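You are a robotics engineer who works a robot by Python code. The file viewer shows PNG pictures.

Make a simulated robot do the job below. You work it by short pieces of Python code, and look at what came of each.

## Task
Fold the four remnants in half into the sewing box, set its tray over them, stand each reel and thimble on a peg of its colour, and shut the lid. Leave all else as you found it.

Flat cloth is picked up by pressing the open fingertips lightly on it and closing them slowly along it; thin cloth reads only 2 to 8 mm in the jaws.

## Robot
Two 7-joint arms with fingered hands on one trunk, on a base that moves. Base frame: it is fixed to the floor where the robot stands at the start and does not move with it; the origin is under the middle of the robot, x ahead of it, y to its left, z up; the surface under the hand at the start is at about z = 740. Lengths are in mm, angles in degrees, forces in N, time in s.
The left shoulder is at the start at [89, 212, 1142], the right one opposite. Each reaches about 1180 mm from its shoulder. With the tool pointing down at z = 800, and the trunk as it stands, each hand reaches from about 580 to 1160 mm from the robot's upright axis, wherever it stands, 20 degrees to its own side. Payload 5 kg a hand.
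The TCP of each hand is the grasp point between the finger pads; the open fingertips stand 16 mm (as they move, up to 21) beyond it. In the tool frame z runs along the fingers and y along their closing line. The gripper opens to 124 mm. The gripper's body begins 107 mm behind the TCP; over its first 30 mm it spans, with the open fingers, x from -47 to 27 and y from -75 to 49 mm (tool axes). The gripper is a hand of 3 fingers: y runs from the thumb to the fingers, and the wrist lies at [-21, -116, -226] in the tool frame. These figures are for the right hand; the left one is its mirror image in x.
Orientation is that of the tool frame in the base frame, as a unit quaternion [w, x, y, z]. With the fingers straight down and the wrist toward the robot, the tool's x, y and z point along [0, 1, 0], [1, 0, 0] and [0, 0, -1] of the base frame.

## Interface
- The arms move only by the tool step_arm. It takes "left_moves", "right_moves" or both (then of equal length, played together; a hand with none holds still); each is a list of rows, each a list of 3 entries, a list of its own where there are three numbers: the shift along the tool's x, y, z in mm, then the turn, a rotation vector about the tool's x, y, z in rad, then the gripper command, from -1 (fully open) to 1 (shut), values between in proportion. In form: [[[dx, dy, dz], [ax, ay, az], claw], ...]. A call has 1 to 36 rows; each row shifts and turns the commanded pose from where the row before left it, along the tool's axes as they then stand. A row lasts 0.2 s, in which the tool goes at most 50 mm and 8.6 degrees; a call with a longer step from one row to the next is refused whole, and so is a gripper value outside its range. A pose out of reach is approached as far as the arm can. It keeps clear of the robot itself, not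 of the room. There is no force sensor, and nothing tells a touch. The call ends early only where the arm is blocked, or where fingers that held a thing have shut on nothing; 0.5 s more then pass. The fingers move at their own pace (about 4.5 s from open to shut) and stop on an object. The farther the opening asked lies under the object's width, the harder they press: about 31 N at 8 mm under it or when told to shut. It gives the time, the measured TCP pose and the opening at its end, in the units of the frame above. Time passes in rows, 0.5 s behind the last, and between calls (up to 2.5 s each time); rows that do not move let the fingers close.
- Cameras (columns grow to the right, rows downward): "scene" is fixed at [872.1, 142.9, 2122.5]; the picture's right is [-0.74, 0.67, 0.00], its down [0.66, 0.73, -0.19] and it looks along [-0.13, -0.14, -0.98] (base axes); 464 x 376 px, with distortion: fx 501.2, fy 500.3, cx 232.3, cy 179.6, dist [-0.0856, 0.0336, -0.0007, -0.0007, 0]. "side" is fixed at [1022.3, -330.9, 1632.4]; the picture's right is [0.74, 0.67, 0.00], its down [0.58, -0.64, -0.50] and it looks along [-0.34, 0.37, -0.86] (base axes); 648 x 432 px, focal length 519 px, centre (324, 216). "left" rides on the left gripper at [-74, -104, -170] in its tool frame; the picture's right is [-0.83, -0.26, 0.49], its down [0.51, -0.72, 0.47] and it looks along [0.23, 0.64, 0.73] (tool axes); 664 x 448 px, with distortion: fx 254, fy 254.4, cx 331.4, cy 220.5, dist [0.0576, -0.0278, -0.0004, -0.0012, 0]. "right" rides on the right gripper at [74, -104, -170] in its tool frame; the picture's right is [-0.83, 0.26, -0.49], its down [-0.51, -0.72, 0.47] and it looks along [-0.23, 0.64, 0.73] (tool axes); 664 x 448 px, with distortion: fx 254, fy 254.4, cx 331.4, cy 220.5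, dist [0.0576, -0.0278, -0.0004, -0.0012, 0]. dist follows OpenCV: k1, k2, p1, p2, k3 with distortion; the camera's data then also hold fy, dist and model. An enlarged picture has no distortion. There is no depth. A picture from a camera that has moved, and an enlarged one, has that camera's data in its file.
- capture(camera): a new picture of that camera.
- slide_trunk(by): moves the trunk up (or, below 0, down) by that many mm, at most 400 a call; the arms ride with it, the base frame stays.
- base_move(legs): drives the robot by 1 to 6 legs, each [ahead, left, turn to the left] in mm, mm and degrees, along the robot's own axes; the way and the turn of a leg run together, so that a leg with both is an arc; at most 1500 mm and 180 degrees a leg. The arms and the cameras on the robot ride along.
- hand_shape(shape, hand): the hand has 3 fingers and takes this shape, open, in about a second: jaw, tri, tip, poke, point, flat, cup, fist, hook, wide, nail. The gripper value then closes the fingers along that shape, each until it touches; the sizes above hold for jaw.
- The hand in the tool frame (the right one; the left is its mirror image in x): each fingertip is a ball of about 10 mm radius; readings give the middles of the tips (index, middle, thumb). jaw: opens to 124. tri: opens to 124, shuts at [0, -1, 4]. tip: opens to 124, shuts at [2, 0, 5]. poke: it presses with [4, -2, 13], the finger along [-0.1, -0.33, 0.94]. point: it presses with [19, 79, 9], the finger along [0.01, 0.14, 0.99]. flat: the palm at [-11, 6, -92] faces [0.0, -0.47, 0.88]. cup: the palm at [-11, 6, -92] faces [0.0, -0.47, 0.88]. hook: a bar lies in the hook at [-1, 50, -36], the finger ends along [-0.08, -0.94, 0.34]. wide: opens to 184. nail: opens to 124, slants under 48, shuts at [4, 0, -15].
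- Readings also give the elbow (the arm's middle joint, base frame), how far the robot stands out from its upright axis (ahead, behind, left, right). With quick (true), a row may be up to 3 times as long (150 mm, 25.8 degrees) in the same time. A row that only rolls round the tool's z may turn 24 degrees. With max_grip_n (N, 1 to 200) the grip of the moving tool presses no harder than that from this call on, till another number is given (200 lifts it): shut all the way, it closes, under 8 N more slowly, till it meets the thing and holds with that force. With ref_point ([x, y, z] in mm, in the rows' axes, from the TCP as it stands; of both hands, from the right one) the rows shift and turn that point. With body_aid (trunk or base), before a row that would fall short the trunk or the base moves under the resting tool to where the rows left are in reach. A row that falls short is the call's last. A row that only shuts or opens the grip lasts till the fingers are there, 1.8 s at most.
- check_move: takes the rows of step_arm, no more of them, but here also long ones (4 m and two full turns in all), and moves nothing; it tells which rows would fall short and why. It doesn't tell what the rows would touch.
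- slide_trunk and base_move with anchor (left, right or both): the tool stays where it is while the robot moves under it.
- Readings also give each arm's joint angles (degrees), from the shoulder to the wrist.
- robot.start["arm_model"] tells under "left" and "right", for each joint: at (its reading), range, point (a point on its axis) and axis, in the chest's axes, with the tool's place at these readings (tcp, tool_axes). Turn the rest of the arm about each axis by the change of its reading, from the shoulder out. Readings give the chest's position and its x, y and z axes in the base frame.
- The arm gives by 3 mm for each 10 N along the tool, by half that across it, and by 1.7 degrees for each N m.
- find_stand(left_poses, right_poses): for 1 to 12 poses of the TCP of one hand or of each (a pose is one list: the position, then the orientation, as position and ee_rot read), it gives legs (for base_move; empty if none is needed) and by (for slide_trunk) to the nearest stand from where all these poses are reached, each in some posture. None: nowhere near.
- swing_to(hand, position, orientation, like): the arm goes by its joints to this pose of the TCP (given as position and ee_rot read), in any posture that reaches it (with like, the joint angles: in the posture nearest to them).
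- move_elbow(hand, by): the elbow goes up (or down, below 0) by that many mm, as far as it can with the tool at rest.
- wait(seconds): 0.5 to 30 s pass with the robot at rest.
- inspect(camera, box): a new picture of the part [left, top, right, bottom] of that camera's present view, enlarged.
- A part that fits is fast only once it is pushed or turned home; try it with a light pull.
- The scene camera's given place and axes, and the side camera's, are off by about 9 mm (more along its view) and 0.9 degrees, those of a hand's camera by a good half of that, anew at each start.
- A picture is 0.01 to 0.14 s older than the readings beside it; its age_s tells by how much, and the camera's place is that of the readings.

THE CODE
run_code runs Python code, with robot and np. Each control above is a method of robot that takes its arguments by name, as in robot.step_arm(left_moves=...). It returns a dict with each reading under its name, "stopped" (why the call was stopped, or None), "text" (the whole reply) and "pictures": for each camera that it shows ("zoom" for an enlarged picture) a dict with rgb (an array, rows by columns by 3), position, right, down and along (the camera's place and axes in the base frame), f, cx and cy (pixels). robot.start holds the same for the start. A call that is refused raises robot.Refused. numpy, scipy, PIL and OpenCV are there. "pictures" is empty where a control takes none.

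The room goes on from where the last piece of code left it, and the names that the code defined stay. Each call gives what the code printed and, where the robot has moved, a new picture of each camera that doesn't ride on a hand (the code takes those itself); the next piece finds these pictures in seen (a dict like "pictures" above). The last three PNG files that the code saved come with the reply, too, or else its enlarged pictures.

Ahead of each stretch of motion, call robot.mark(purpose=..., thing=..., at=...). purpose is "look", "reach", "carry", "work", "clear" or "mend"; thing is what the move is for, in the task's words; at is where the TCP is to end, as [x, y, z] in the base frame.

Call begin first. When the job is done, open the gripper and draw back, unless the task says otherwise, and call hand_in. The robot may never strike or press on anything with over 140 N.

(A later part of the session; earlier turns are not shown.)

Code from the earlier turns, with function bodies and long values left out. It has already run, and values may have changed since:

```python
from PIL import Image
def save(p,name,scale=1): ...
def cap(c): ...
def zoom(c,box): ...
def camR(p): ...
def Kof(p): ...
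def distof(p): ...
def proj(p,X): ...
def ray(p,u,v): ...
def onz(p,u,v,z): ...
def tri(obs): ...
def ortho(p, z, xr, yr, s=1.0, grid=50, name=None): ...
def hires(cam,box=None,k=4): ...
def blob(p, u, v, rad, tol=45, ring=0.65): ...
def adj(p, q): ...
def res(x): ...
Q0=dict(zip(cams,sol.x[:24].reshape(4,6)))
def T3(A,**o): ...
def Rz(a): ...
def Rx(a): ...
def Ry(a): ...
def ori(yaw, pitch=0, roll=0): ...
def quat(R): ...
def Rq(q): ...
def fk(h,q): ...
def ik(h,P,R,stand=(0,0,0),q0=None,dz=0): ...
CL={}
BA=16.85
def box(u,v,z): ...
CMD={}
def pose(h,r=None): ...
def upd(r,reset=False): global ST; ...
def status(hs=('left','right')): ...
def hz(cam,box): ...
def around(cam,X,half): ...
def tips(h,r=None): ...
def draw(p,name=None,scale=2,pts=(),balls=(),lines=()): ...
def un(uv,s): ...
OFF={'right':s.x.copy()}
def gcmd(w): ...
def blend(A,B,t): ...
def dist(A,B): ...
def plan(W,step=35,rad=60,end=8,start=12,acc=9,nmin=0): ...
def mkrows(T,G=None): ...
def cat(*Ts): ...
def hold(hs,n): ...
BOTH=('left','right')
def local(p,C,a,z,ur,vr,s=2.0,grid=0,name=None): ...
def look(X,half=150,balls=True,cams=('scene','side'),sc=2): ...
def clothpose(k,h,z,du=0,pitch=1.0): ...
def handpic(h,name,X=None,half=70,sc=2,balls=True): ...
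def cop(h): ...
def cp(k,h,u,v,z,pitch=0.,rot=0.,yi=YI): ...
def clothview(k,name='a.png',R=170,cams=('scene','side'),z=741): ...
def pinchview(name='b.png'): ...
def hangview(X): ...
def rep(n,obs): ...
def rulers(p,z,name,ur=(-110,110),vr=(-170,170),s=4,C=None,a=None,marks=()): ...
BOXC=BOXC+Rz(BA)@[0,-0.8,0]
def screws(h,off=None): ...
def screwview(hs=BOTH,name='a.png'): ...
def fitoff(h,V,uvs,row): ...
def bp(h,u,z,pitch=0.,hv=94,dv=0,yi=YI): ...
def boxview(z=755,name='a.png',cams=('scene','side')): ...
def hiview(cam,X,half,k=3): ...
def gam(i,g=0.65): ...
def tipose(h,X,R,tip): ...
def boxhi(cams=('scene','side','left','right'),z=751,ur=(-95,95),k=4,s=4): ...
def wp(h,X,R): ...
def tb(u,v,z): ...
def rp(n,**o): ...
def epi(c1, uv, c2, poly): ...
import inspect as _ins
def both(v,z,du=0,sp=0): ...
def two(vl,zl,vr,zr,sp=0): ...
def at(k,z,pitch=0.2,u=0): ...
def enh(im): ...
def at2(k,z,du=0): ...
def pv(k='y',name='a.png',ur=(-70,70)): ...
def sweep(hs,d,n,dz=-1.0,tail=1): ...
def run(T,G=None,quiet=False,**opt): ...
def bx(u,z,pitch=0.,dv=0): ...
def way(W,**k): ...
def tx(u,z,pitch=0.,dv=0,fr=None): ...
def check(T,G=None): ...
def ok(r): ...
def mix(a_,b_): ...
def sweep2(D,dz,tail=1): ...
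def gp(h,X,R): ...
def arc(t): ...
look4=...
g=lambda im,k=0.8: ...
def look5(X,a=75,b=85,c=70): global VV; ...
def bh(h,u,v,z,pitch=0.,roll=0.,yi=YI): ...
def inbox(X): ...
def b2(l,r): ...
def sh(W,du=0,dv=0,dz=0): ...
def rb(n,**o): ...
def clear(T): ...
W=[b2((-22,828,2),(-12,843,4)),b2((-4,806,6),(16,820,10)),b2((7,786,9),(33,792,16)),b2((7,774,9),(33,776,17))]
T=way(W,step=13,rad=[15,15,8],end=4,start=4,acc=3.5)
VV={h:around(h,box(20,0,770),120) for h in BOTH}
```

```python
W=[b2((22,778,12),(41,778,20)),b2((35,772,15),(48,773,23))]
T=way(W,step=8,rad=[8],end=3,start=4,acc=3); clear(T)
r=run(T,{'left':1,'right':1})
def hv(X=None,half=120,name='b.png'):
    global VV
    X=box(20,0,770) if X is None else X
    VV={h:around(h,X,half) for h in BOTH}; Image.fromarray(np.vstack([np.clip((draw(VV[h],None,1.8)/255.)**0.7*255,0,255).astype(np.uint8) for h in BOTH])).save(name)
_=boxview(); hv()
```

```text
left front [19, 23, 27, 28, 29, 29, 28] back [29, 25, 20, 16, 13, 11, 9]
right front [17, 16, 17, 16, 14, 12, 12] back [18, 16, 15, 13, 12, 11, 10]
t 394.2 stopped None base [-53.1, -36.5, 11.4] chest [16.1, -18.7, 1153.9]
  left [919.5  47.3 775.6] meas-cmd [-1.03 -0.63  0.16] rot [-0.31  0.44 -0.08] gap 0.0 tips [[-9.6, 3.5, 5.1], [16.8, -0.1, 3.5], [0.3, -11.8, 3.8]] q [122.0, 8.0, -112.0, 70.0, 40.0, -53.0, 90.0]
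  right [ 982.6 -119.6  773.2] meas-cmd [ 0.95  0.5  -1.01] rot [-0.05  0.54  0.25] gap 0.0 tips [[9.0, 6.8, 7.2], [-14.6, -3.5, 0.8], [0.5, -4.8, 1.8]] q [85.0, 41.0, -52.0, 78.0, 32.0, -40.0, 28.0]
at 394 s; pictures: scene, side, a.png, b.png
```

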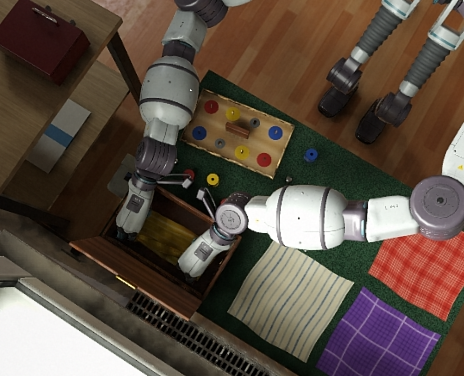

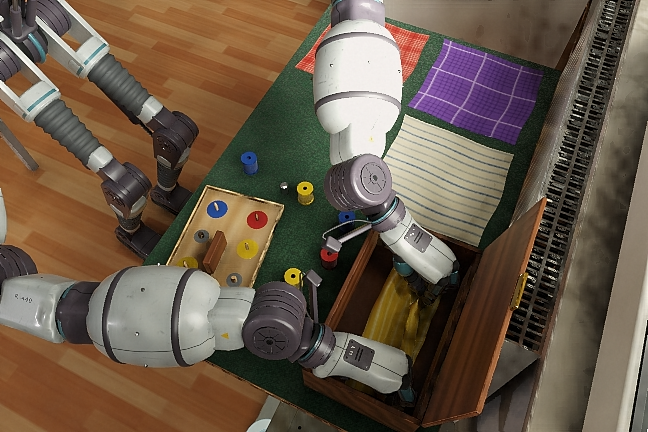

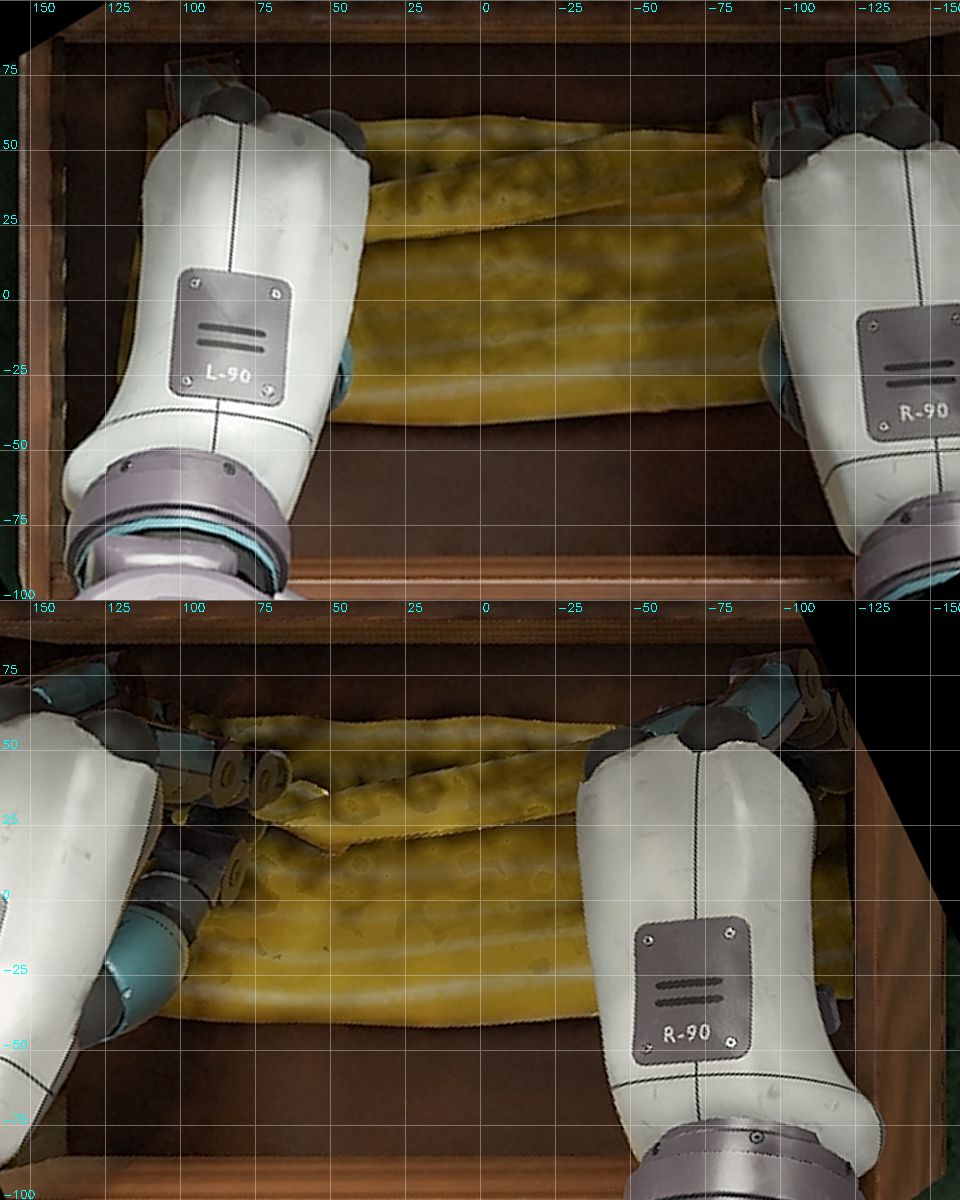

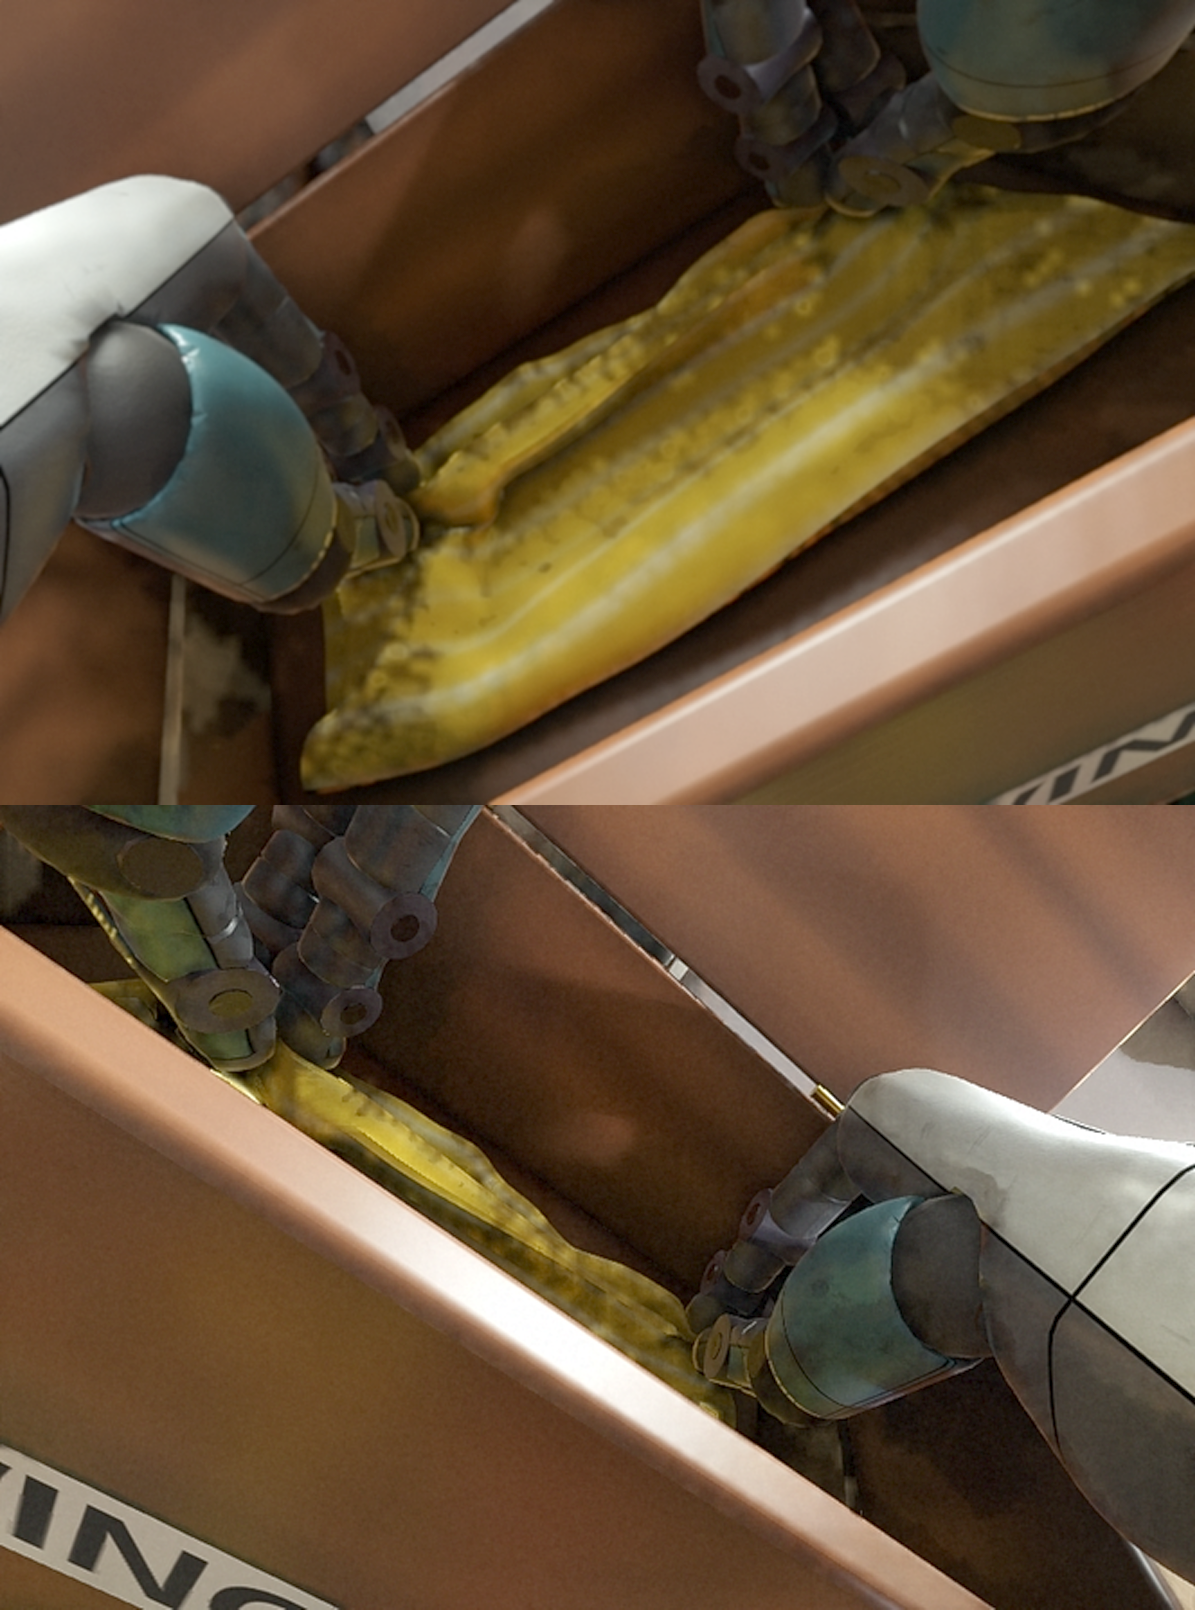

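```python
robot.mark(purpose='clear',thing='yellow remnant',at=list(box(0,-100,900)))
r=run(hold(BOTH,2),{h:gcmd(16) for h in BOTH})
W=[b2((33,800,15),(46,800,23)),b2((15,880,12),(20,880,16))]
T=way(W,step=22,rad=[15],end=8,start=4,acc=4); clear(T)
r=run(T,{h:gcmd(16) for h in BOTH})
_=boxview(); hv(box(10,0,760),140)
```

```text
t 395.7 stopped None base [-53.1, -36.5, 11.3] chest [14.7, -19.1, 1153.8]
  left [919.1  47.2 776.7] meas-cmd [-1.43 -0.73  1.26] rot [-0.28  0.12 -0.08] gap 14.8 tips [[-8.2, 12.6, 2.5], [15.2, 15.3, 2.9], [-1.4, -8.0, 1.8]] q [122.0, 9.0, -112.0, 70.0, 40.0, -53.0, 90.0]
  right [ 980.6 -121.2  776.7] meas-cmd [-1.05 -1.1   2.49] rot [ 0.4  -0.57 -0.05] gap 17.2 tips [[7.7, 15.3, 4.7], [-14.3, 16.0, 4.1], [0.3, -16.8, 2.3]] q [84.0, 41.0, -51.0, 79.0, 30.0, -39.0, 29.0]
left front [32, 38, 42, 51, 63, 72, 86, 92, 99, 99] back [10, 10, 12, 18, 27, 35, 40, 74, 99, 99]
right front [15, 20, 32, 41, 58, 69, 83, 91, 99, 99] back [11, 11, 13, 17, 25, 32, 38, 71, 99, 99]
STOPPED stopped in row 3 (right hand): the held thing left the tool; the commanded pose is now the measured one
t 397.2 stopped stopped in row 3 (right hand): the held thing left the tool; the commanded pose is now the measured one base [-53.0, -36.5, 11.4] chest [16.5, -18.8, 1153.7]
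  left [918.7  46.7 791.7] meas-cmd [0. 0. 0.] rot [0. 0. 0.] gap 16.1 tips [[-8.9, 17.5, 5.2], [15.6, 18.4, 5.6], [0.6, -18.9, 3.4]] q [123.0, 9.0, -112.0, 71.0, 40.0, -54.0, 89.0]
  right [ 981.1 -121.5  786.4] meas-cmd [0. 0. 0.] rot [0. 0. 0.] gap 15.3 tips [[8.0, 16.5, 4.8], [-15.3, 21.2, 6.5], [0.0, -18.6, 4.0]] q [85.0, 41.0, -51.0, 80.0, 31.0, -40.0, 28.0]
at 397 s; pictures: scene, side, a.png, b.png
```

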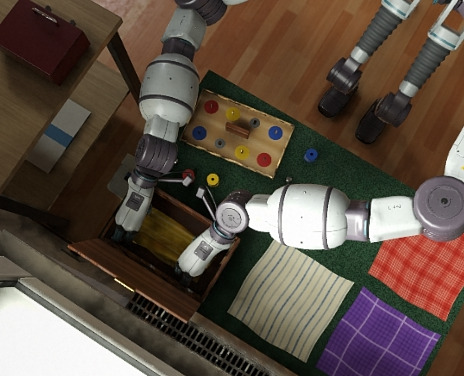

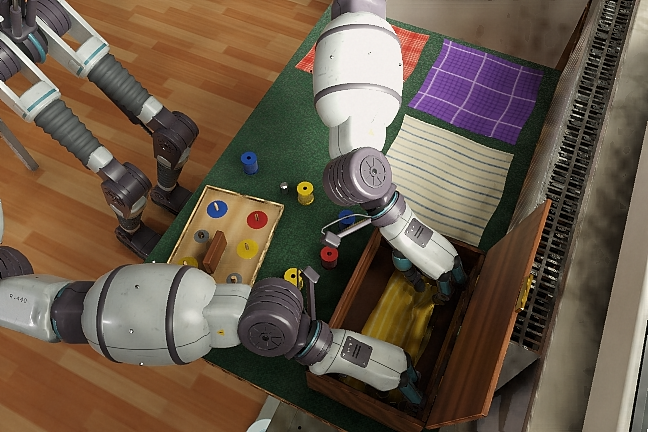

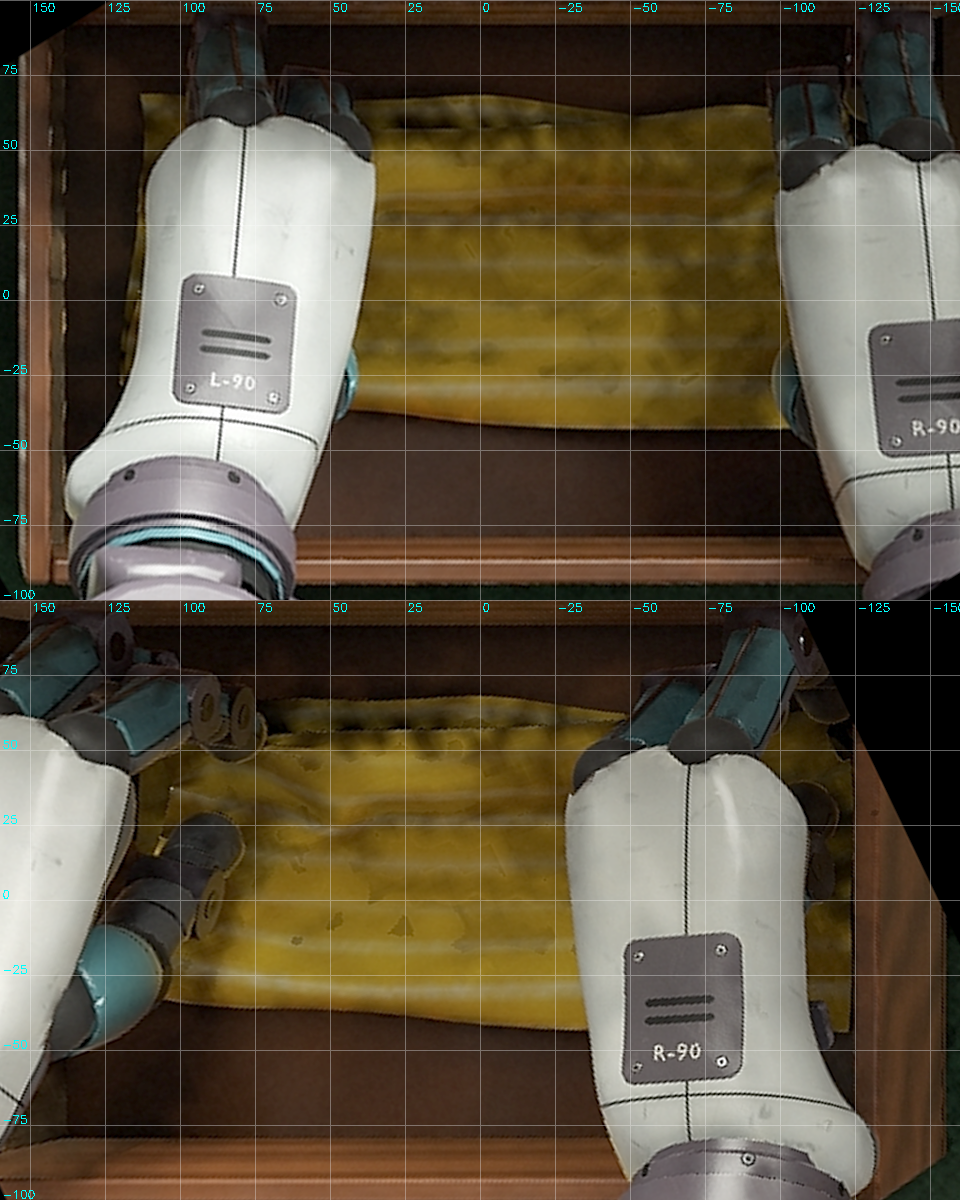

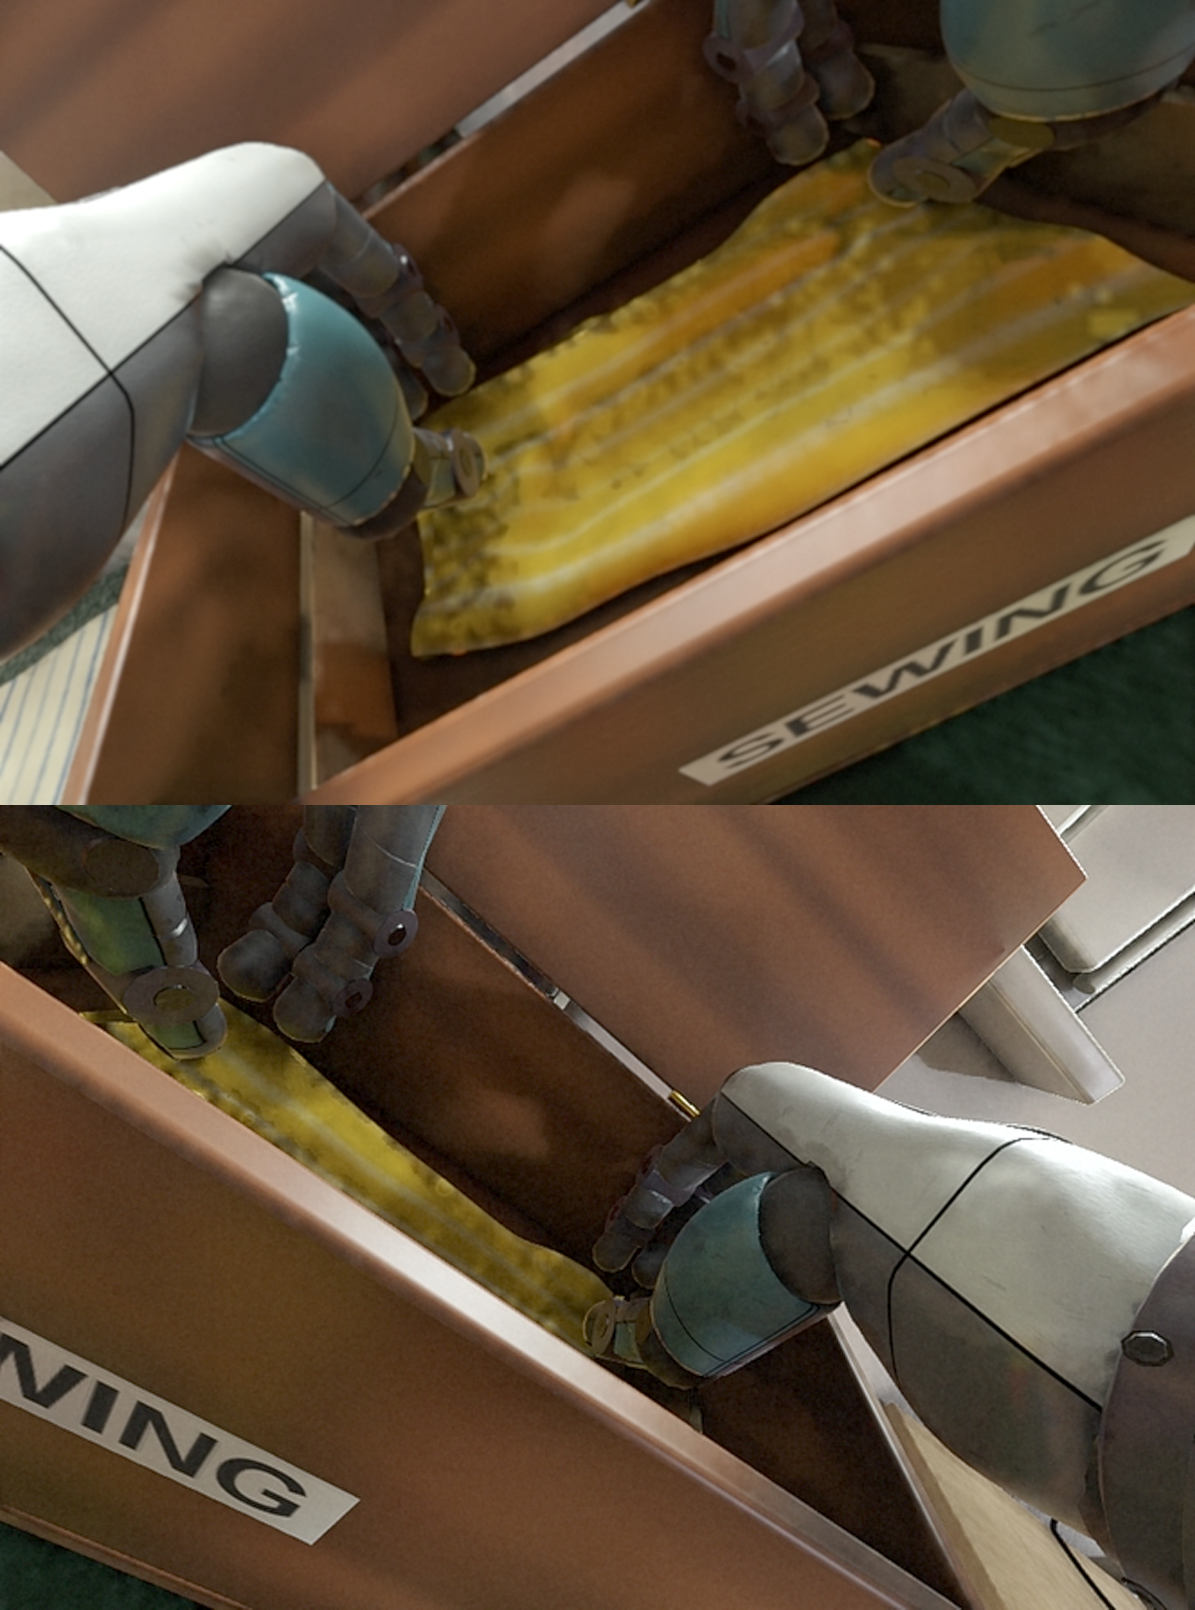

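```python
W=[b2((24,812,13),(34,812,20)),b2((0,885,10),(4,885,12))]
last=sh(b2((0,915,8),(0,915,8)),-20,250,0)
T=way(W+[sh(b2((0,915,8),(0,915,8)),-5,60,0),last],step=30,rad=[12,25,50],end=8,start=6,acc=5); clear(T)
robot.mark(purpose='reach',thing='white remnant',at=list(last['right'][0]))
r=run(T,{h:gcmd(16) for h in BOTH})
_=boxview()
```

```text
left front [40, 41, 48, 57, 73, 99, 99, 99, 99, 99, 99, 99, 99, 99, 99, 99, 99, 99] back [13, 17, 24, 35, 49, 99, 99, 99, 99, 99, 99, 99, 99, 99, 99, 99, 99, 99]
right front [25, 34, 38, 54, 69, 99, 99, 99, 99, 99, 99, 99, 99, 99, 99, 99, 99, 99] back [14, 18, 24, 35, 47, 99, 99, 99, 99, 99, 99, 99, 99, 99, 99, 99, 99, 99]
t 401.3 stopped None base [-53.1, -36.5, 11.4] chest [16.5, -18.7, 1153.7]
  left [795.4 271.9 917.5] meas-cmd [-0.12  0.63 -0.46] rot [-0.03 -0.07  0.21] gap 16.1 tips [[-8.9, 17.5, 5.2], [15.6, 18.4, 5.6], [0.6, -18.9, 3.4]] q [136.0, 39.0, -110.0, 98.0, 54.0, -57.0, 73.0]
  right [844.3 100.1 916.3] meas-cmd [ 0.26  0.67 -0.16] rot [ 0.02  0.27 -0.01] gap 15.1 tips [[8.0, 16.5, 4.8], [-15.0, 17.3, 5.1], [0.0, -18.6, 4.0]] q [100.0, 27.0, -59.0, 92.0, 35.0, -80.0, 40.0]
at 401 s; pictures: scene, side, a.png
```

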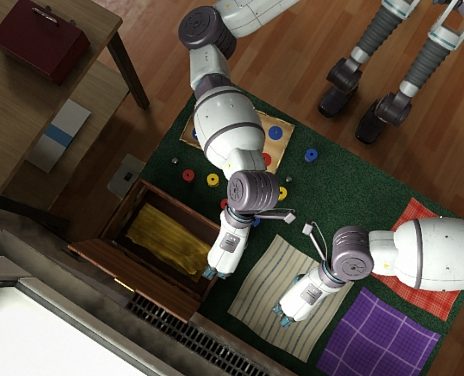

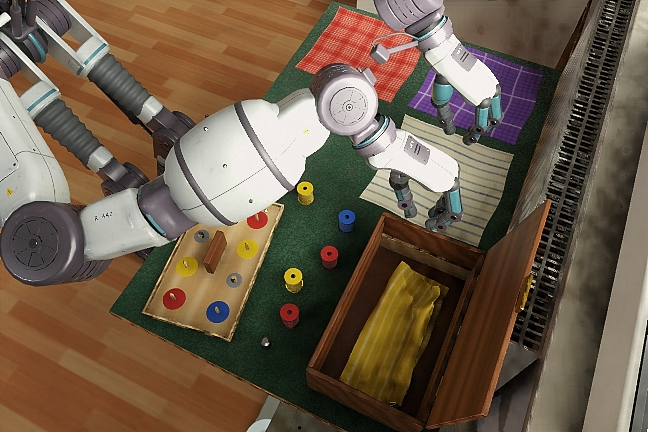

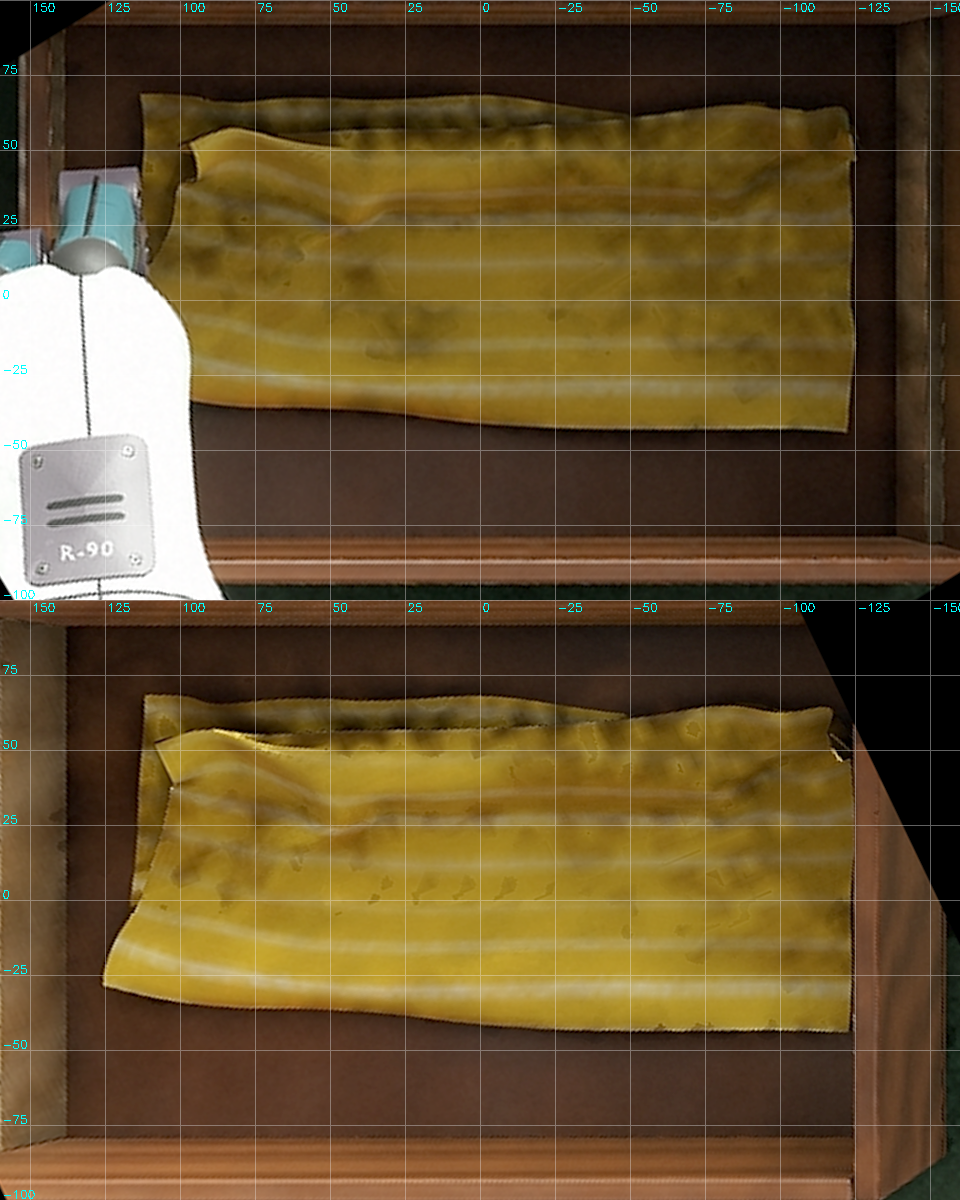

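```python
VV={'scene':around('scene',box(0,0,800),190),'side':around('side',box(0,0,800),190)}
rim=lambda C,a,z=852,du=93.3,dv=153:[np.r_[C[:2],0]+Rz(a)@[u,v,z] for u,v in [(du,dv),(du,-dv),(-du,-dv),(-du,dv),(du,dv)]]
C2=box(6.4,0,0)
_=draw(VV['scene'],'a.png',2.6,lines=[rim(C2,BA),rim(C2,BA,852,85.3,145)]); _=draw(VV['side'],'b.png',2,lines=[rim(C2,BA),rim(C2,BA,852,85.3,145)])
_=clothview('w','c.png')
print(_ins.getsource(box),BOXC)
```

```text
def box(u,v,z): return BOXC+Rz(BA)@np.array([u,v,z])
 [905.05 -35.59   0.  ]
at 401 s; pictures: a.png, b.png, c.png
```

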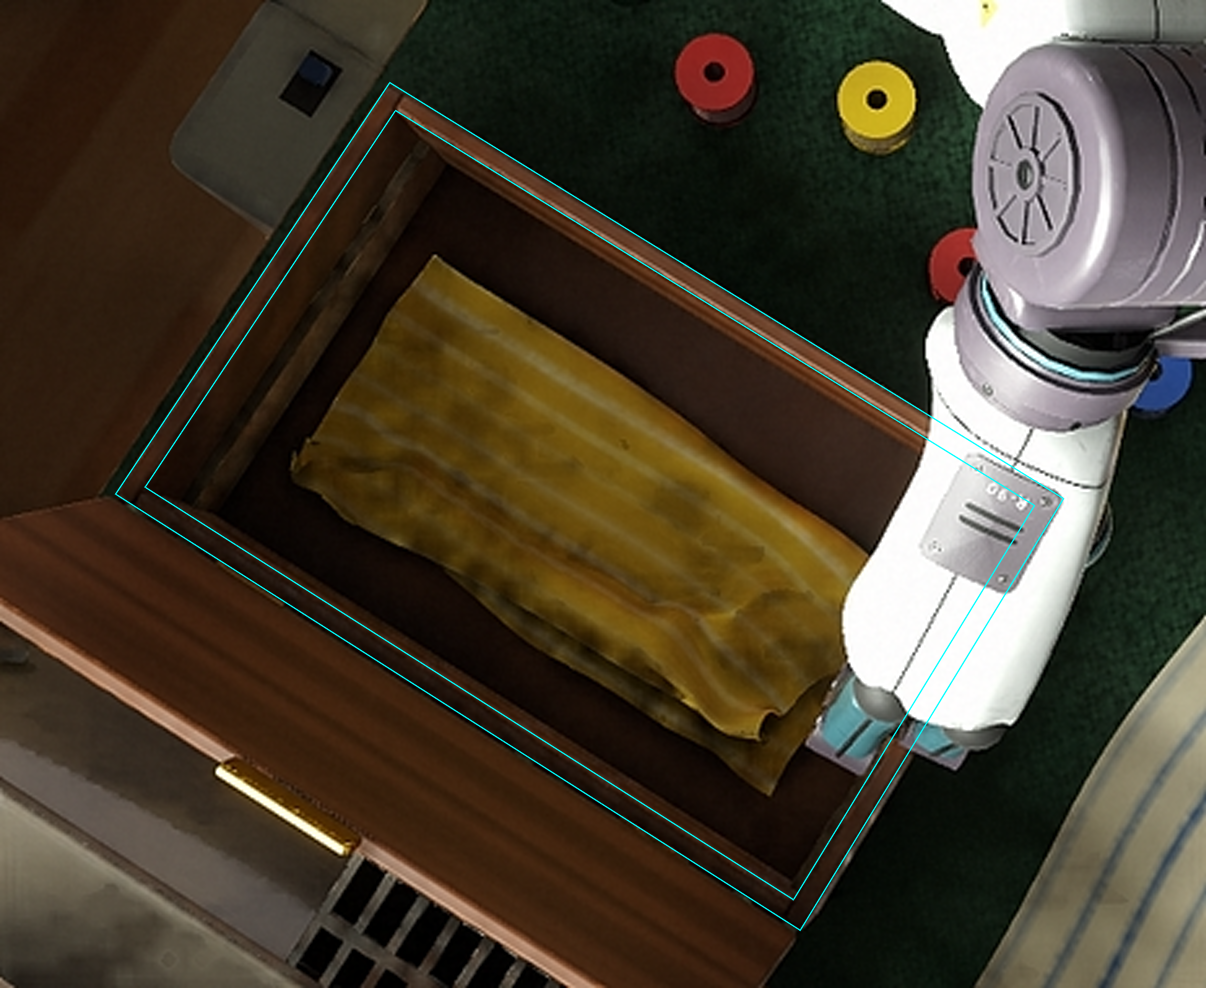

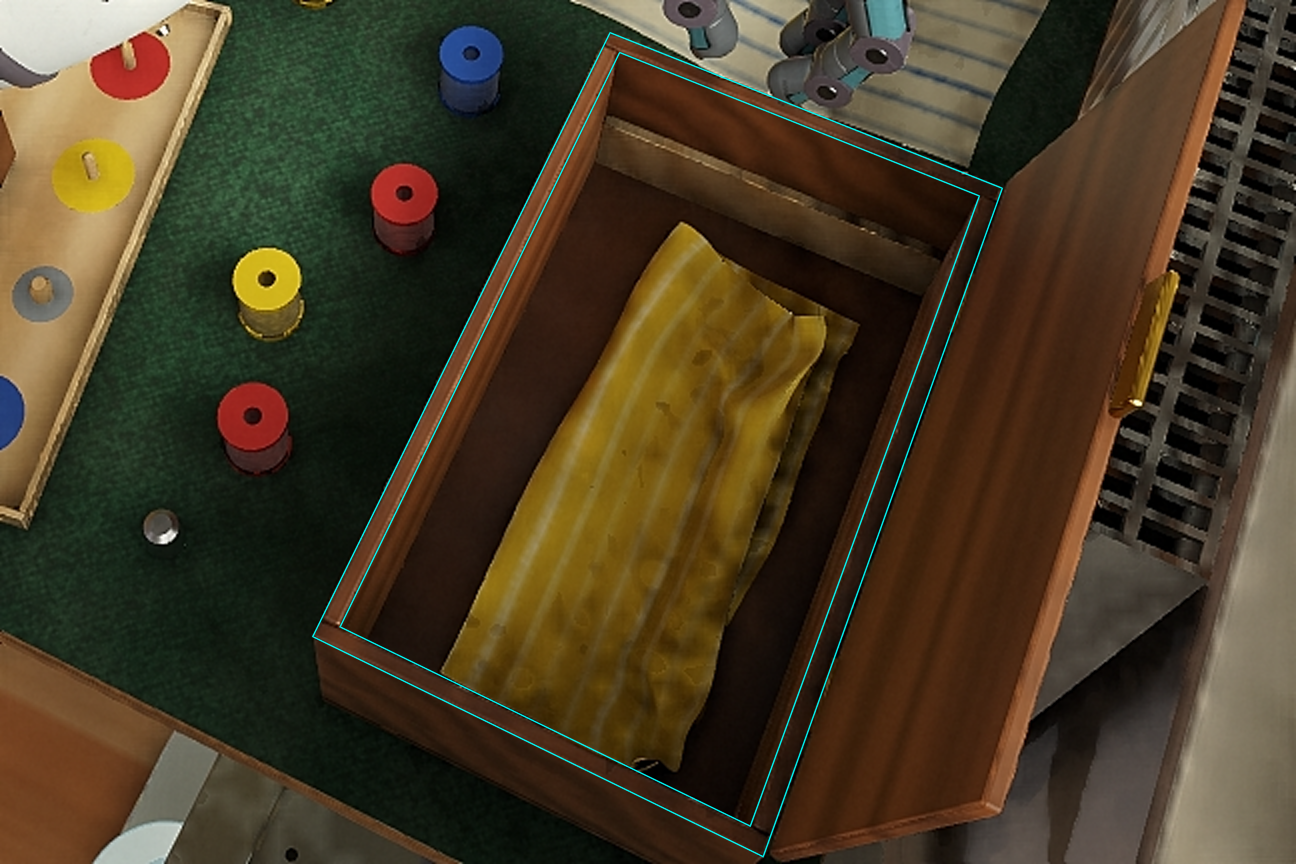

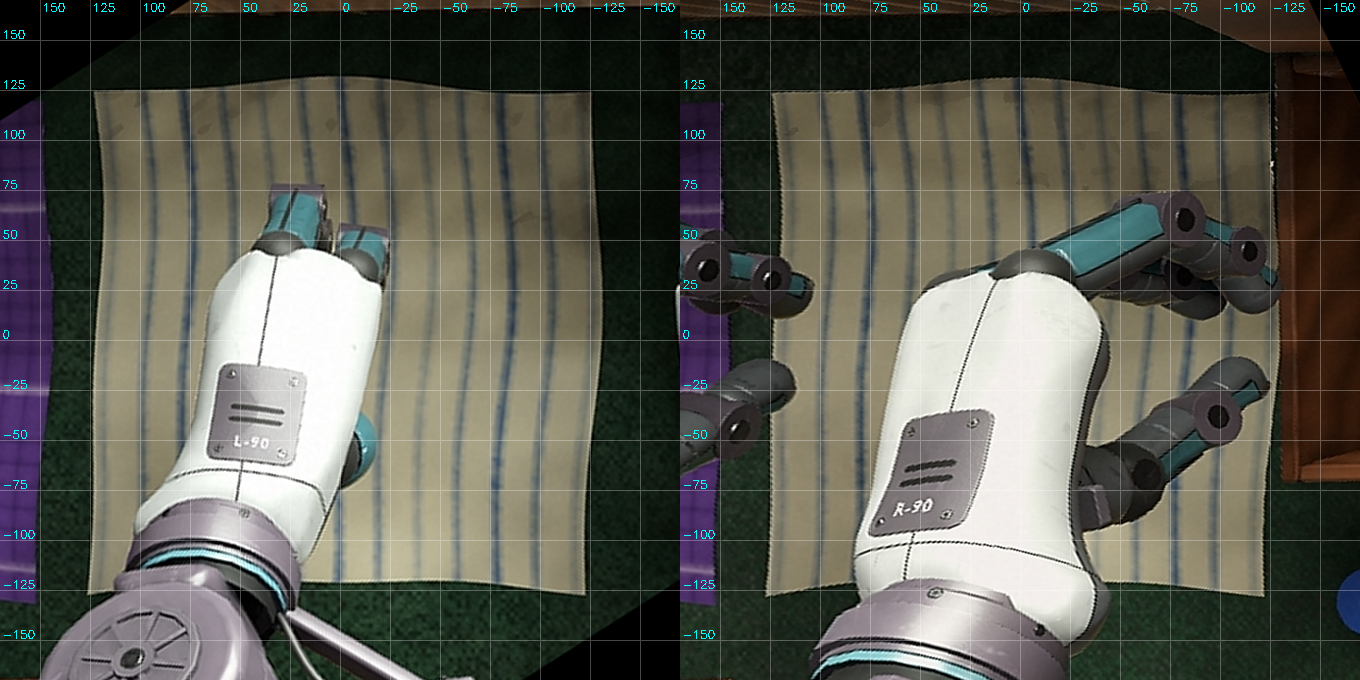

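```python
BOXC=box(6.4,0,0)
cw,aw=CL['w']; wf=lambda u,v,z:np.r_[cw[:2],0]+Rz(aw)@[u,v,z]
inw=lambda X:Rz(aw).T@(np.array(X)-np.r_[cw[:2],0])
VV={'scene':around('scene',wf(170,60,830),170),'side':around('side',wf(170,60,830),190),'left':adj(cap('left'),Q0['left']),'right':adj(cap('right'),Q0['right'])}
L=[[wf(170,-200,z),wf(170,400,z)] for z in (741,885)]
Image.fromarray(np.vstack([draw(VV[h],None,1.8,lines=L) for h in BOTH])).save('a.png'); _=draw(VV['scene'],'b.png',2.4,lines=L); _=draw(VV['side'],'c.png',2,lines=L)
```

```text
at 401 s; pictures: a.png, b.png, c.png
```

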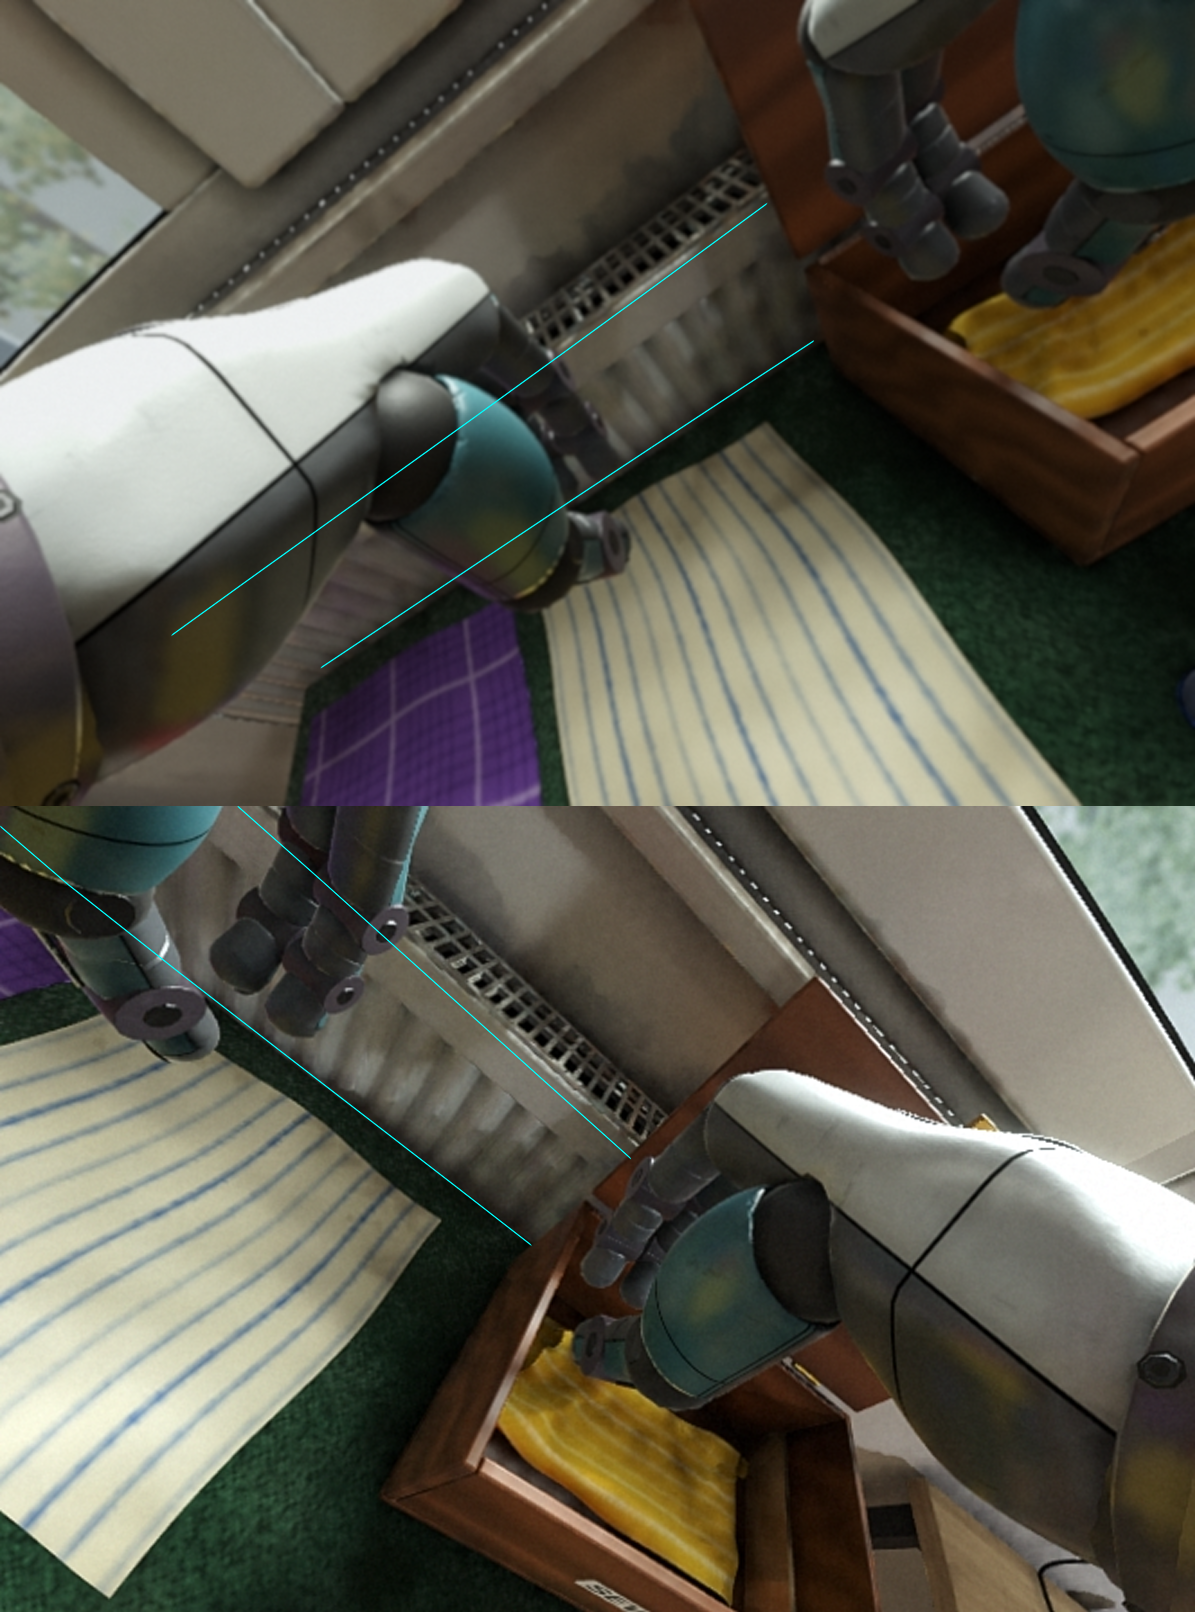

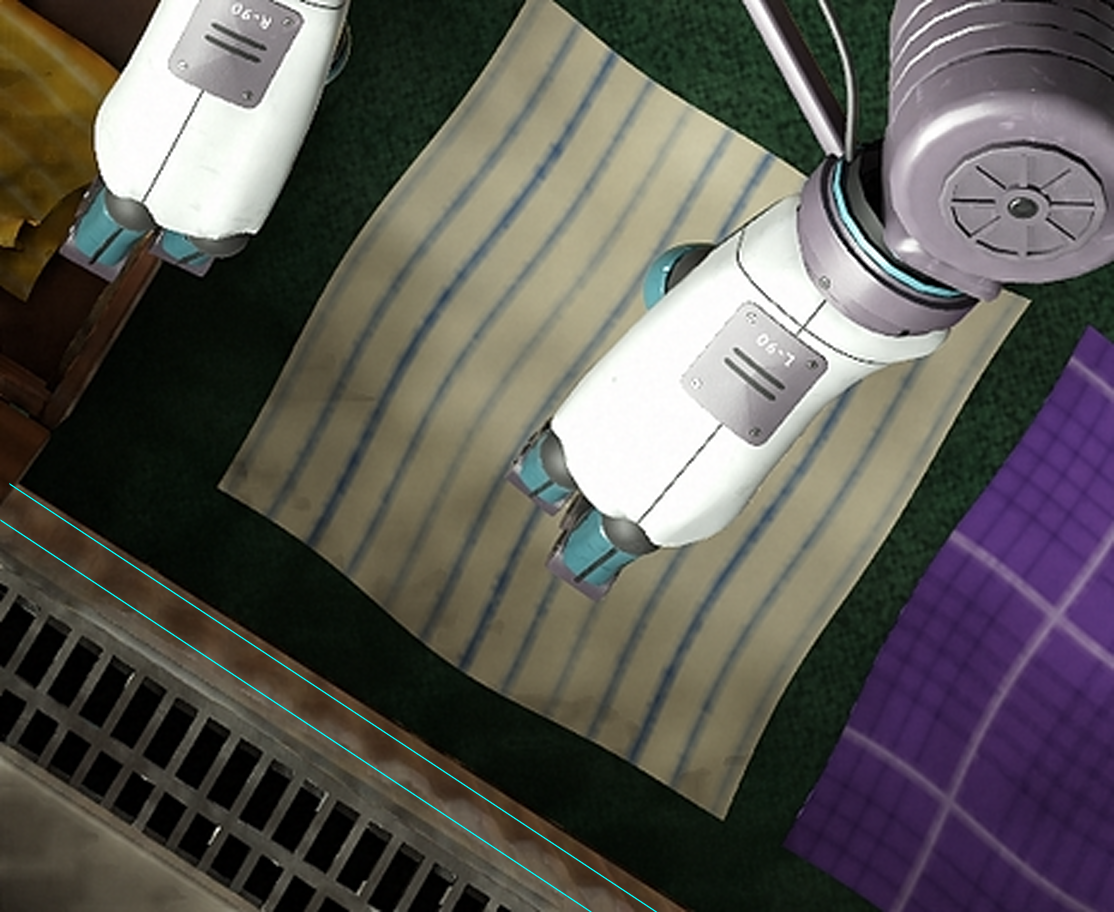

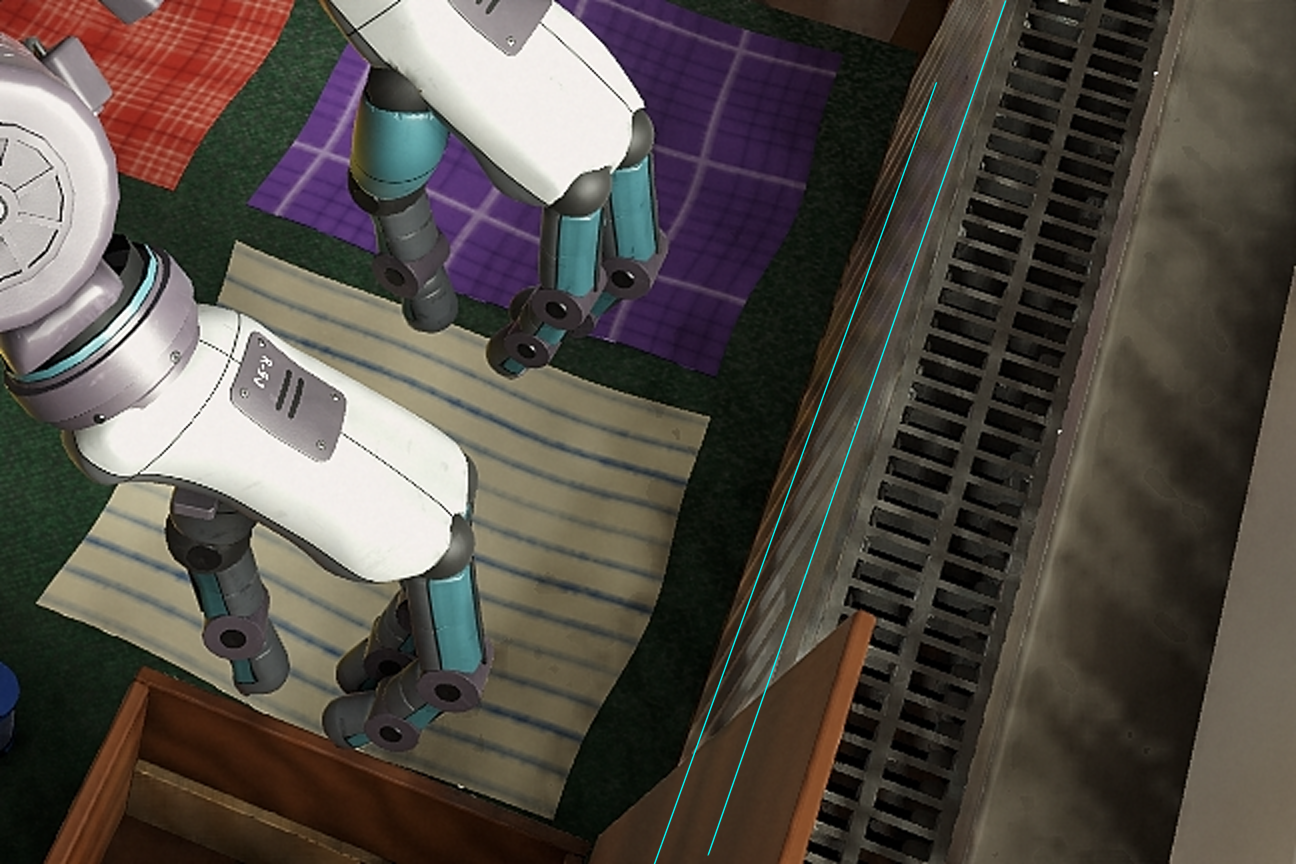

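```python
from scipy.optimize import least_squares
def fitline(obs,x0):
    def res(x):
        o=[]
        for c,uv in obs:
            p=VV[c]; d=ray(p,*uv); A_=wf(x[0],0,x[2]); B_=wf(x[0]+x[1],100,x[2]); n=np.cross(d,B_-A_); o.append((A_-p['position'])@n/np.linalg.norm(n))
        return o
    s=least_squares(res,x0); print(s.x,np.round(s.fun,1)); return s.x
_=fitline([('scene',un(p,2.4)) for p in [(45,615),(262,752),(450,880)]]+[('side',un(p,2)) for p in [(1020,40),(945,285),(868,520)]]+[('left',un(p,1.8)) for p in [(545,345),(745,197)]]+[('right',un((u,v-806),1.8)) for u,v in [(412,920),(640,1135)]],[185,0,885])
_=fitline([('scene',un(p,2.4)) for p in [(100,605),(300,735),(500,868)]]+[('side',un(p,2)) for p in [(995,50),(912,305),(835,550)]]+[('left',un(p,1.8)) for p in [(575,352),(765,210)]]+[('right',un((u,v-806),1.8)) for u,v in [(400,945),(620,1152)]],[185,0,885])
for c,s,pts in [('scene',2.4,[(100,532),(400,722),(650,882)]),('side',2,[(912,85),(790,440),(690,735)])]: print([np.round(inw(onz(VV[c],*un(p,s),740)))[:2].tolist() for p in pts])
# hand outline, from the finger joints seen now
for n,o in dict(rPIPi=dict(side=un((449,692),2),left=un((843,180),1.8)),lPIPi=dict(side=un((555,308),2),right=un((388,930-806),1.8))).items():
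    X,e=tri([(VV[c],*uv) for c,uv in o.items()]); h='right' if n[0]=='r' else 'left'; P,R=CMD[h]; print(n,R.T@(X-P-OFF[h]),e)
for uv in [(583,590),(535,505)]:
    P,R=CMD['left']; print([np.round(R.T@(onz(VV['scene'],*un(uv,2.4),z)-P-OFF['left'])) for z in (950,965)])
```

```text
[185.58  -1.53 892.75] [-0.9 -0.1 -2.2  0.9  0.3  1.6  2.6  4.4 -5.3 -1.7]
[175.98  -0.41 878.84] [ 0.2  0.7  0.2  1.1 -0.2 -2.3  3.4  1.8 -5.   0.1]
[[166.0, -157.0], [163.0, -10.0], [162.0, 110.0]]
[[159.0, 393.0], [163.0, 128.0], [166.0, -55.0]]
rPIPi [ 0.33 56.86 -8.38] [7.49 7.49]
lPIPi [-25.09  36.8  -45.83] [1. 1.]
[array([ 23.,  60., -26.]), array([ 21.,  62., -41.])]
[array([ -8.,  47., -28.]), array([ -9.,  49., -43.])]
at 401 s; pictures: none, as the robot has not moved
```

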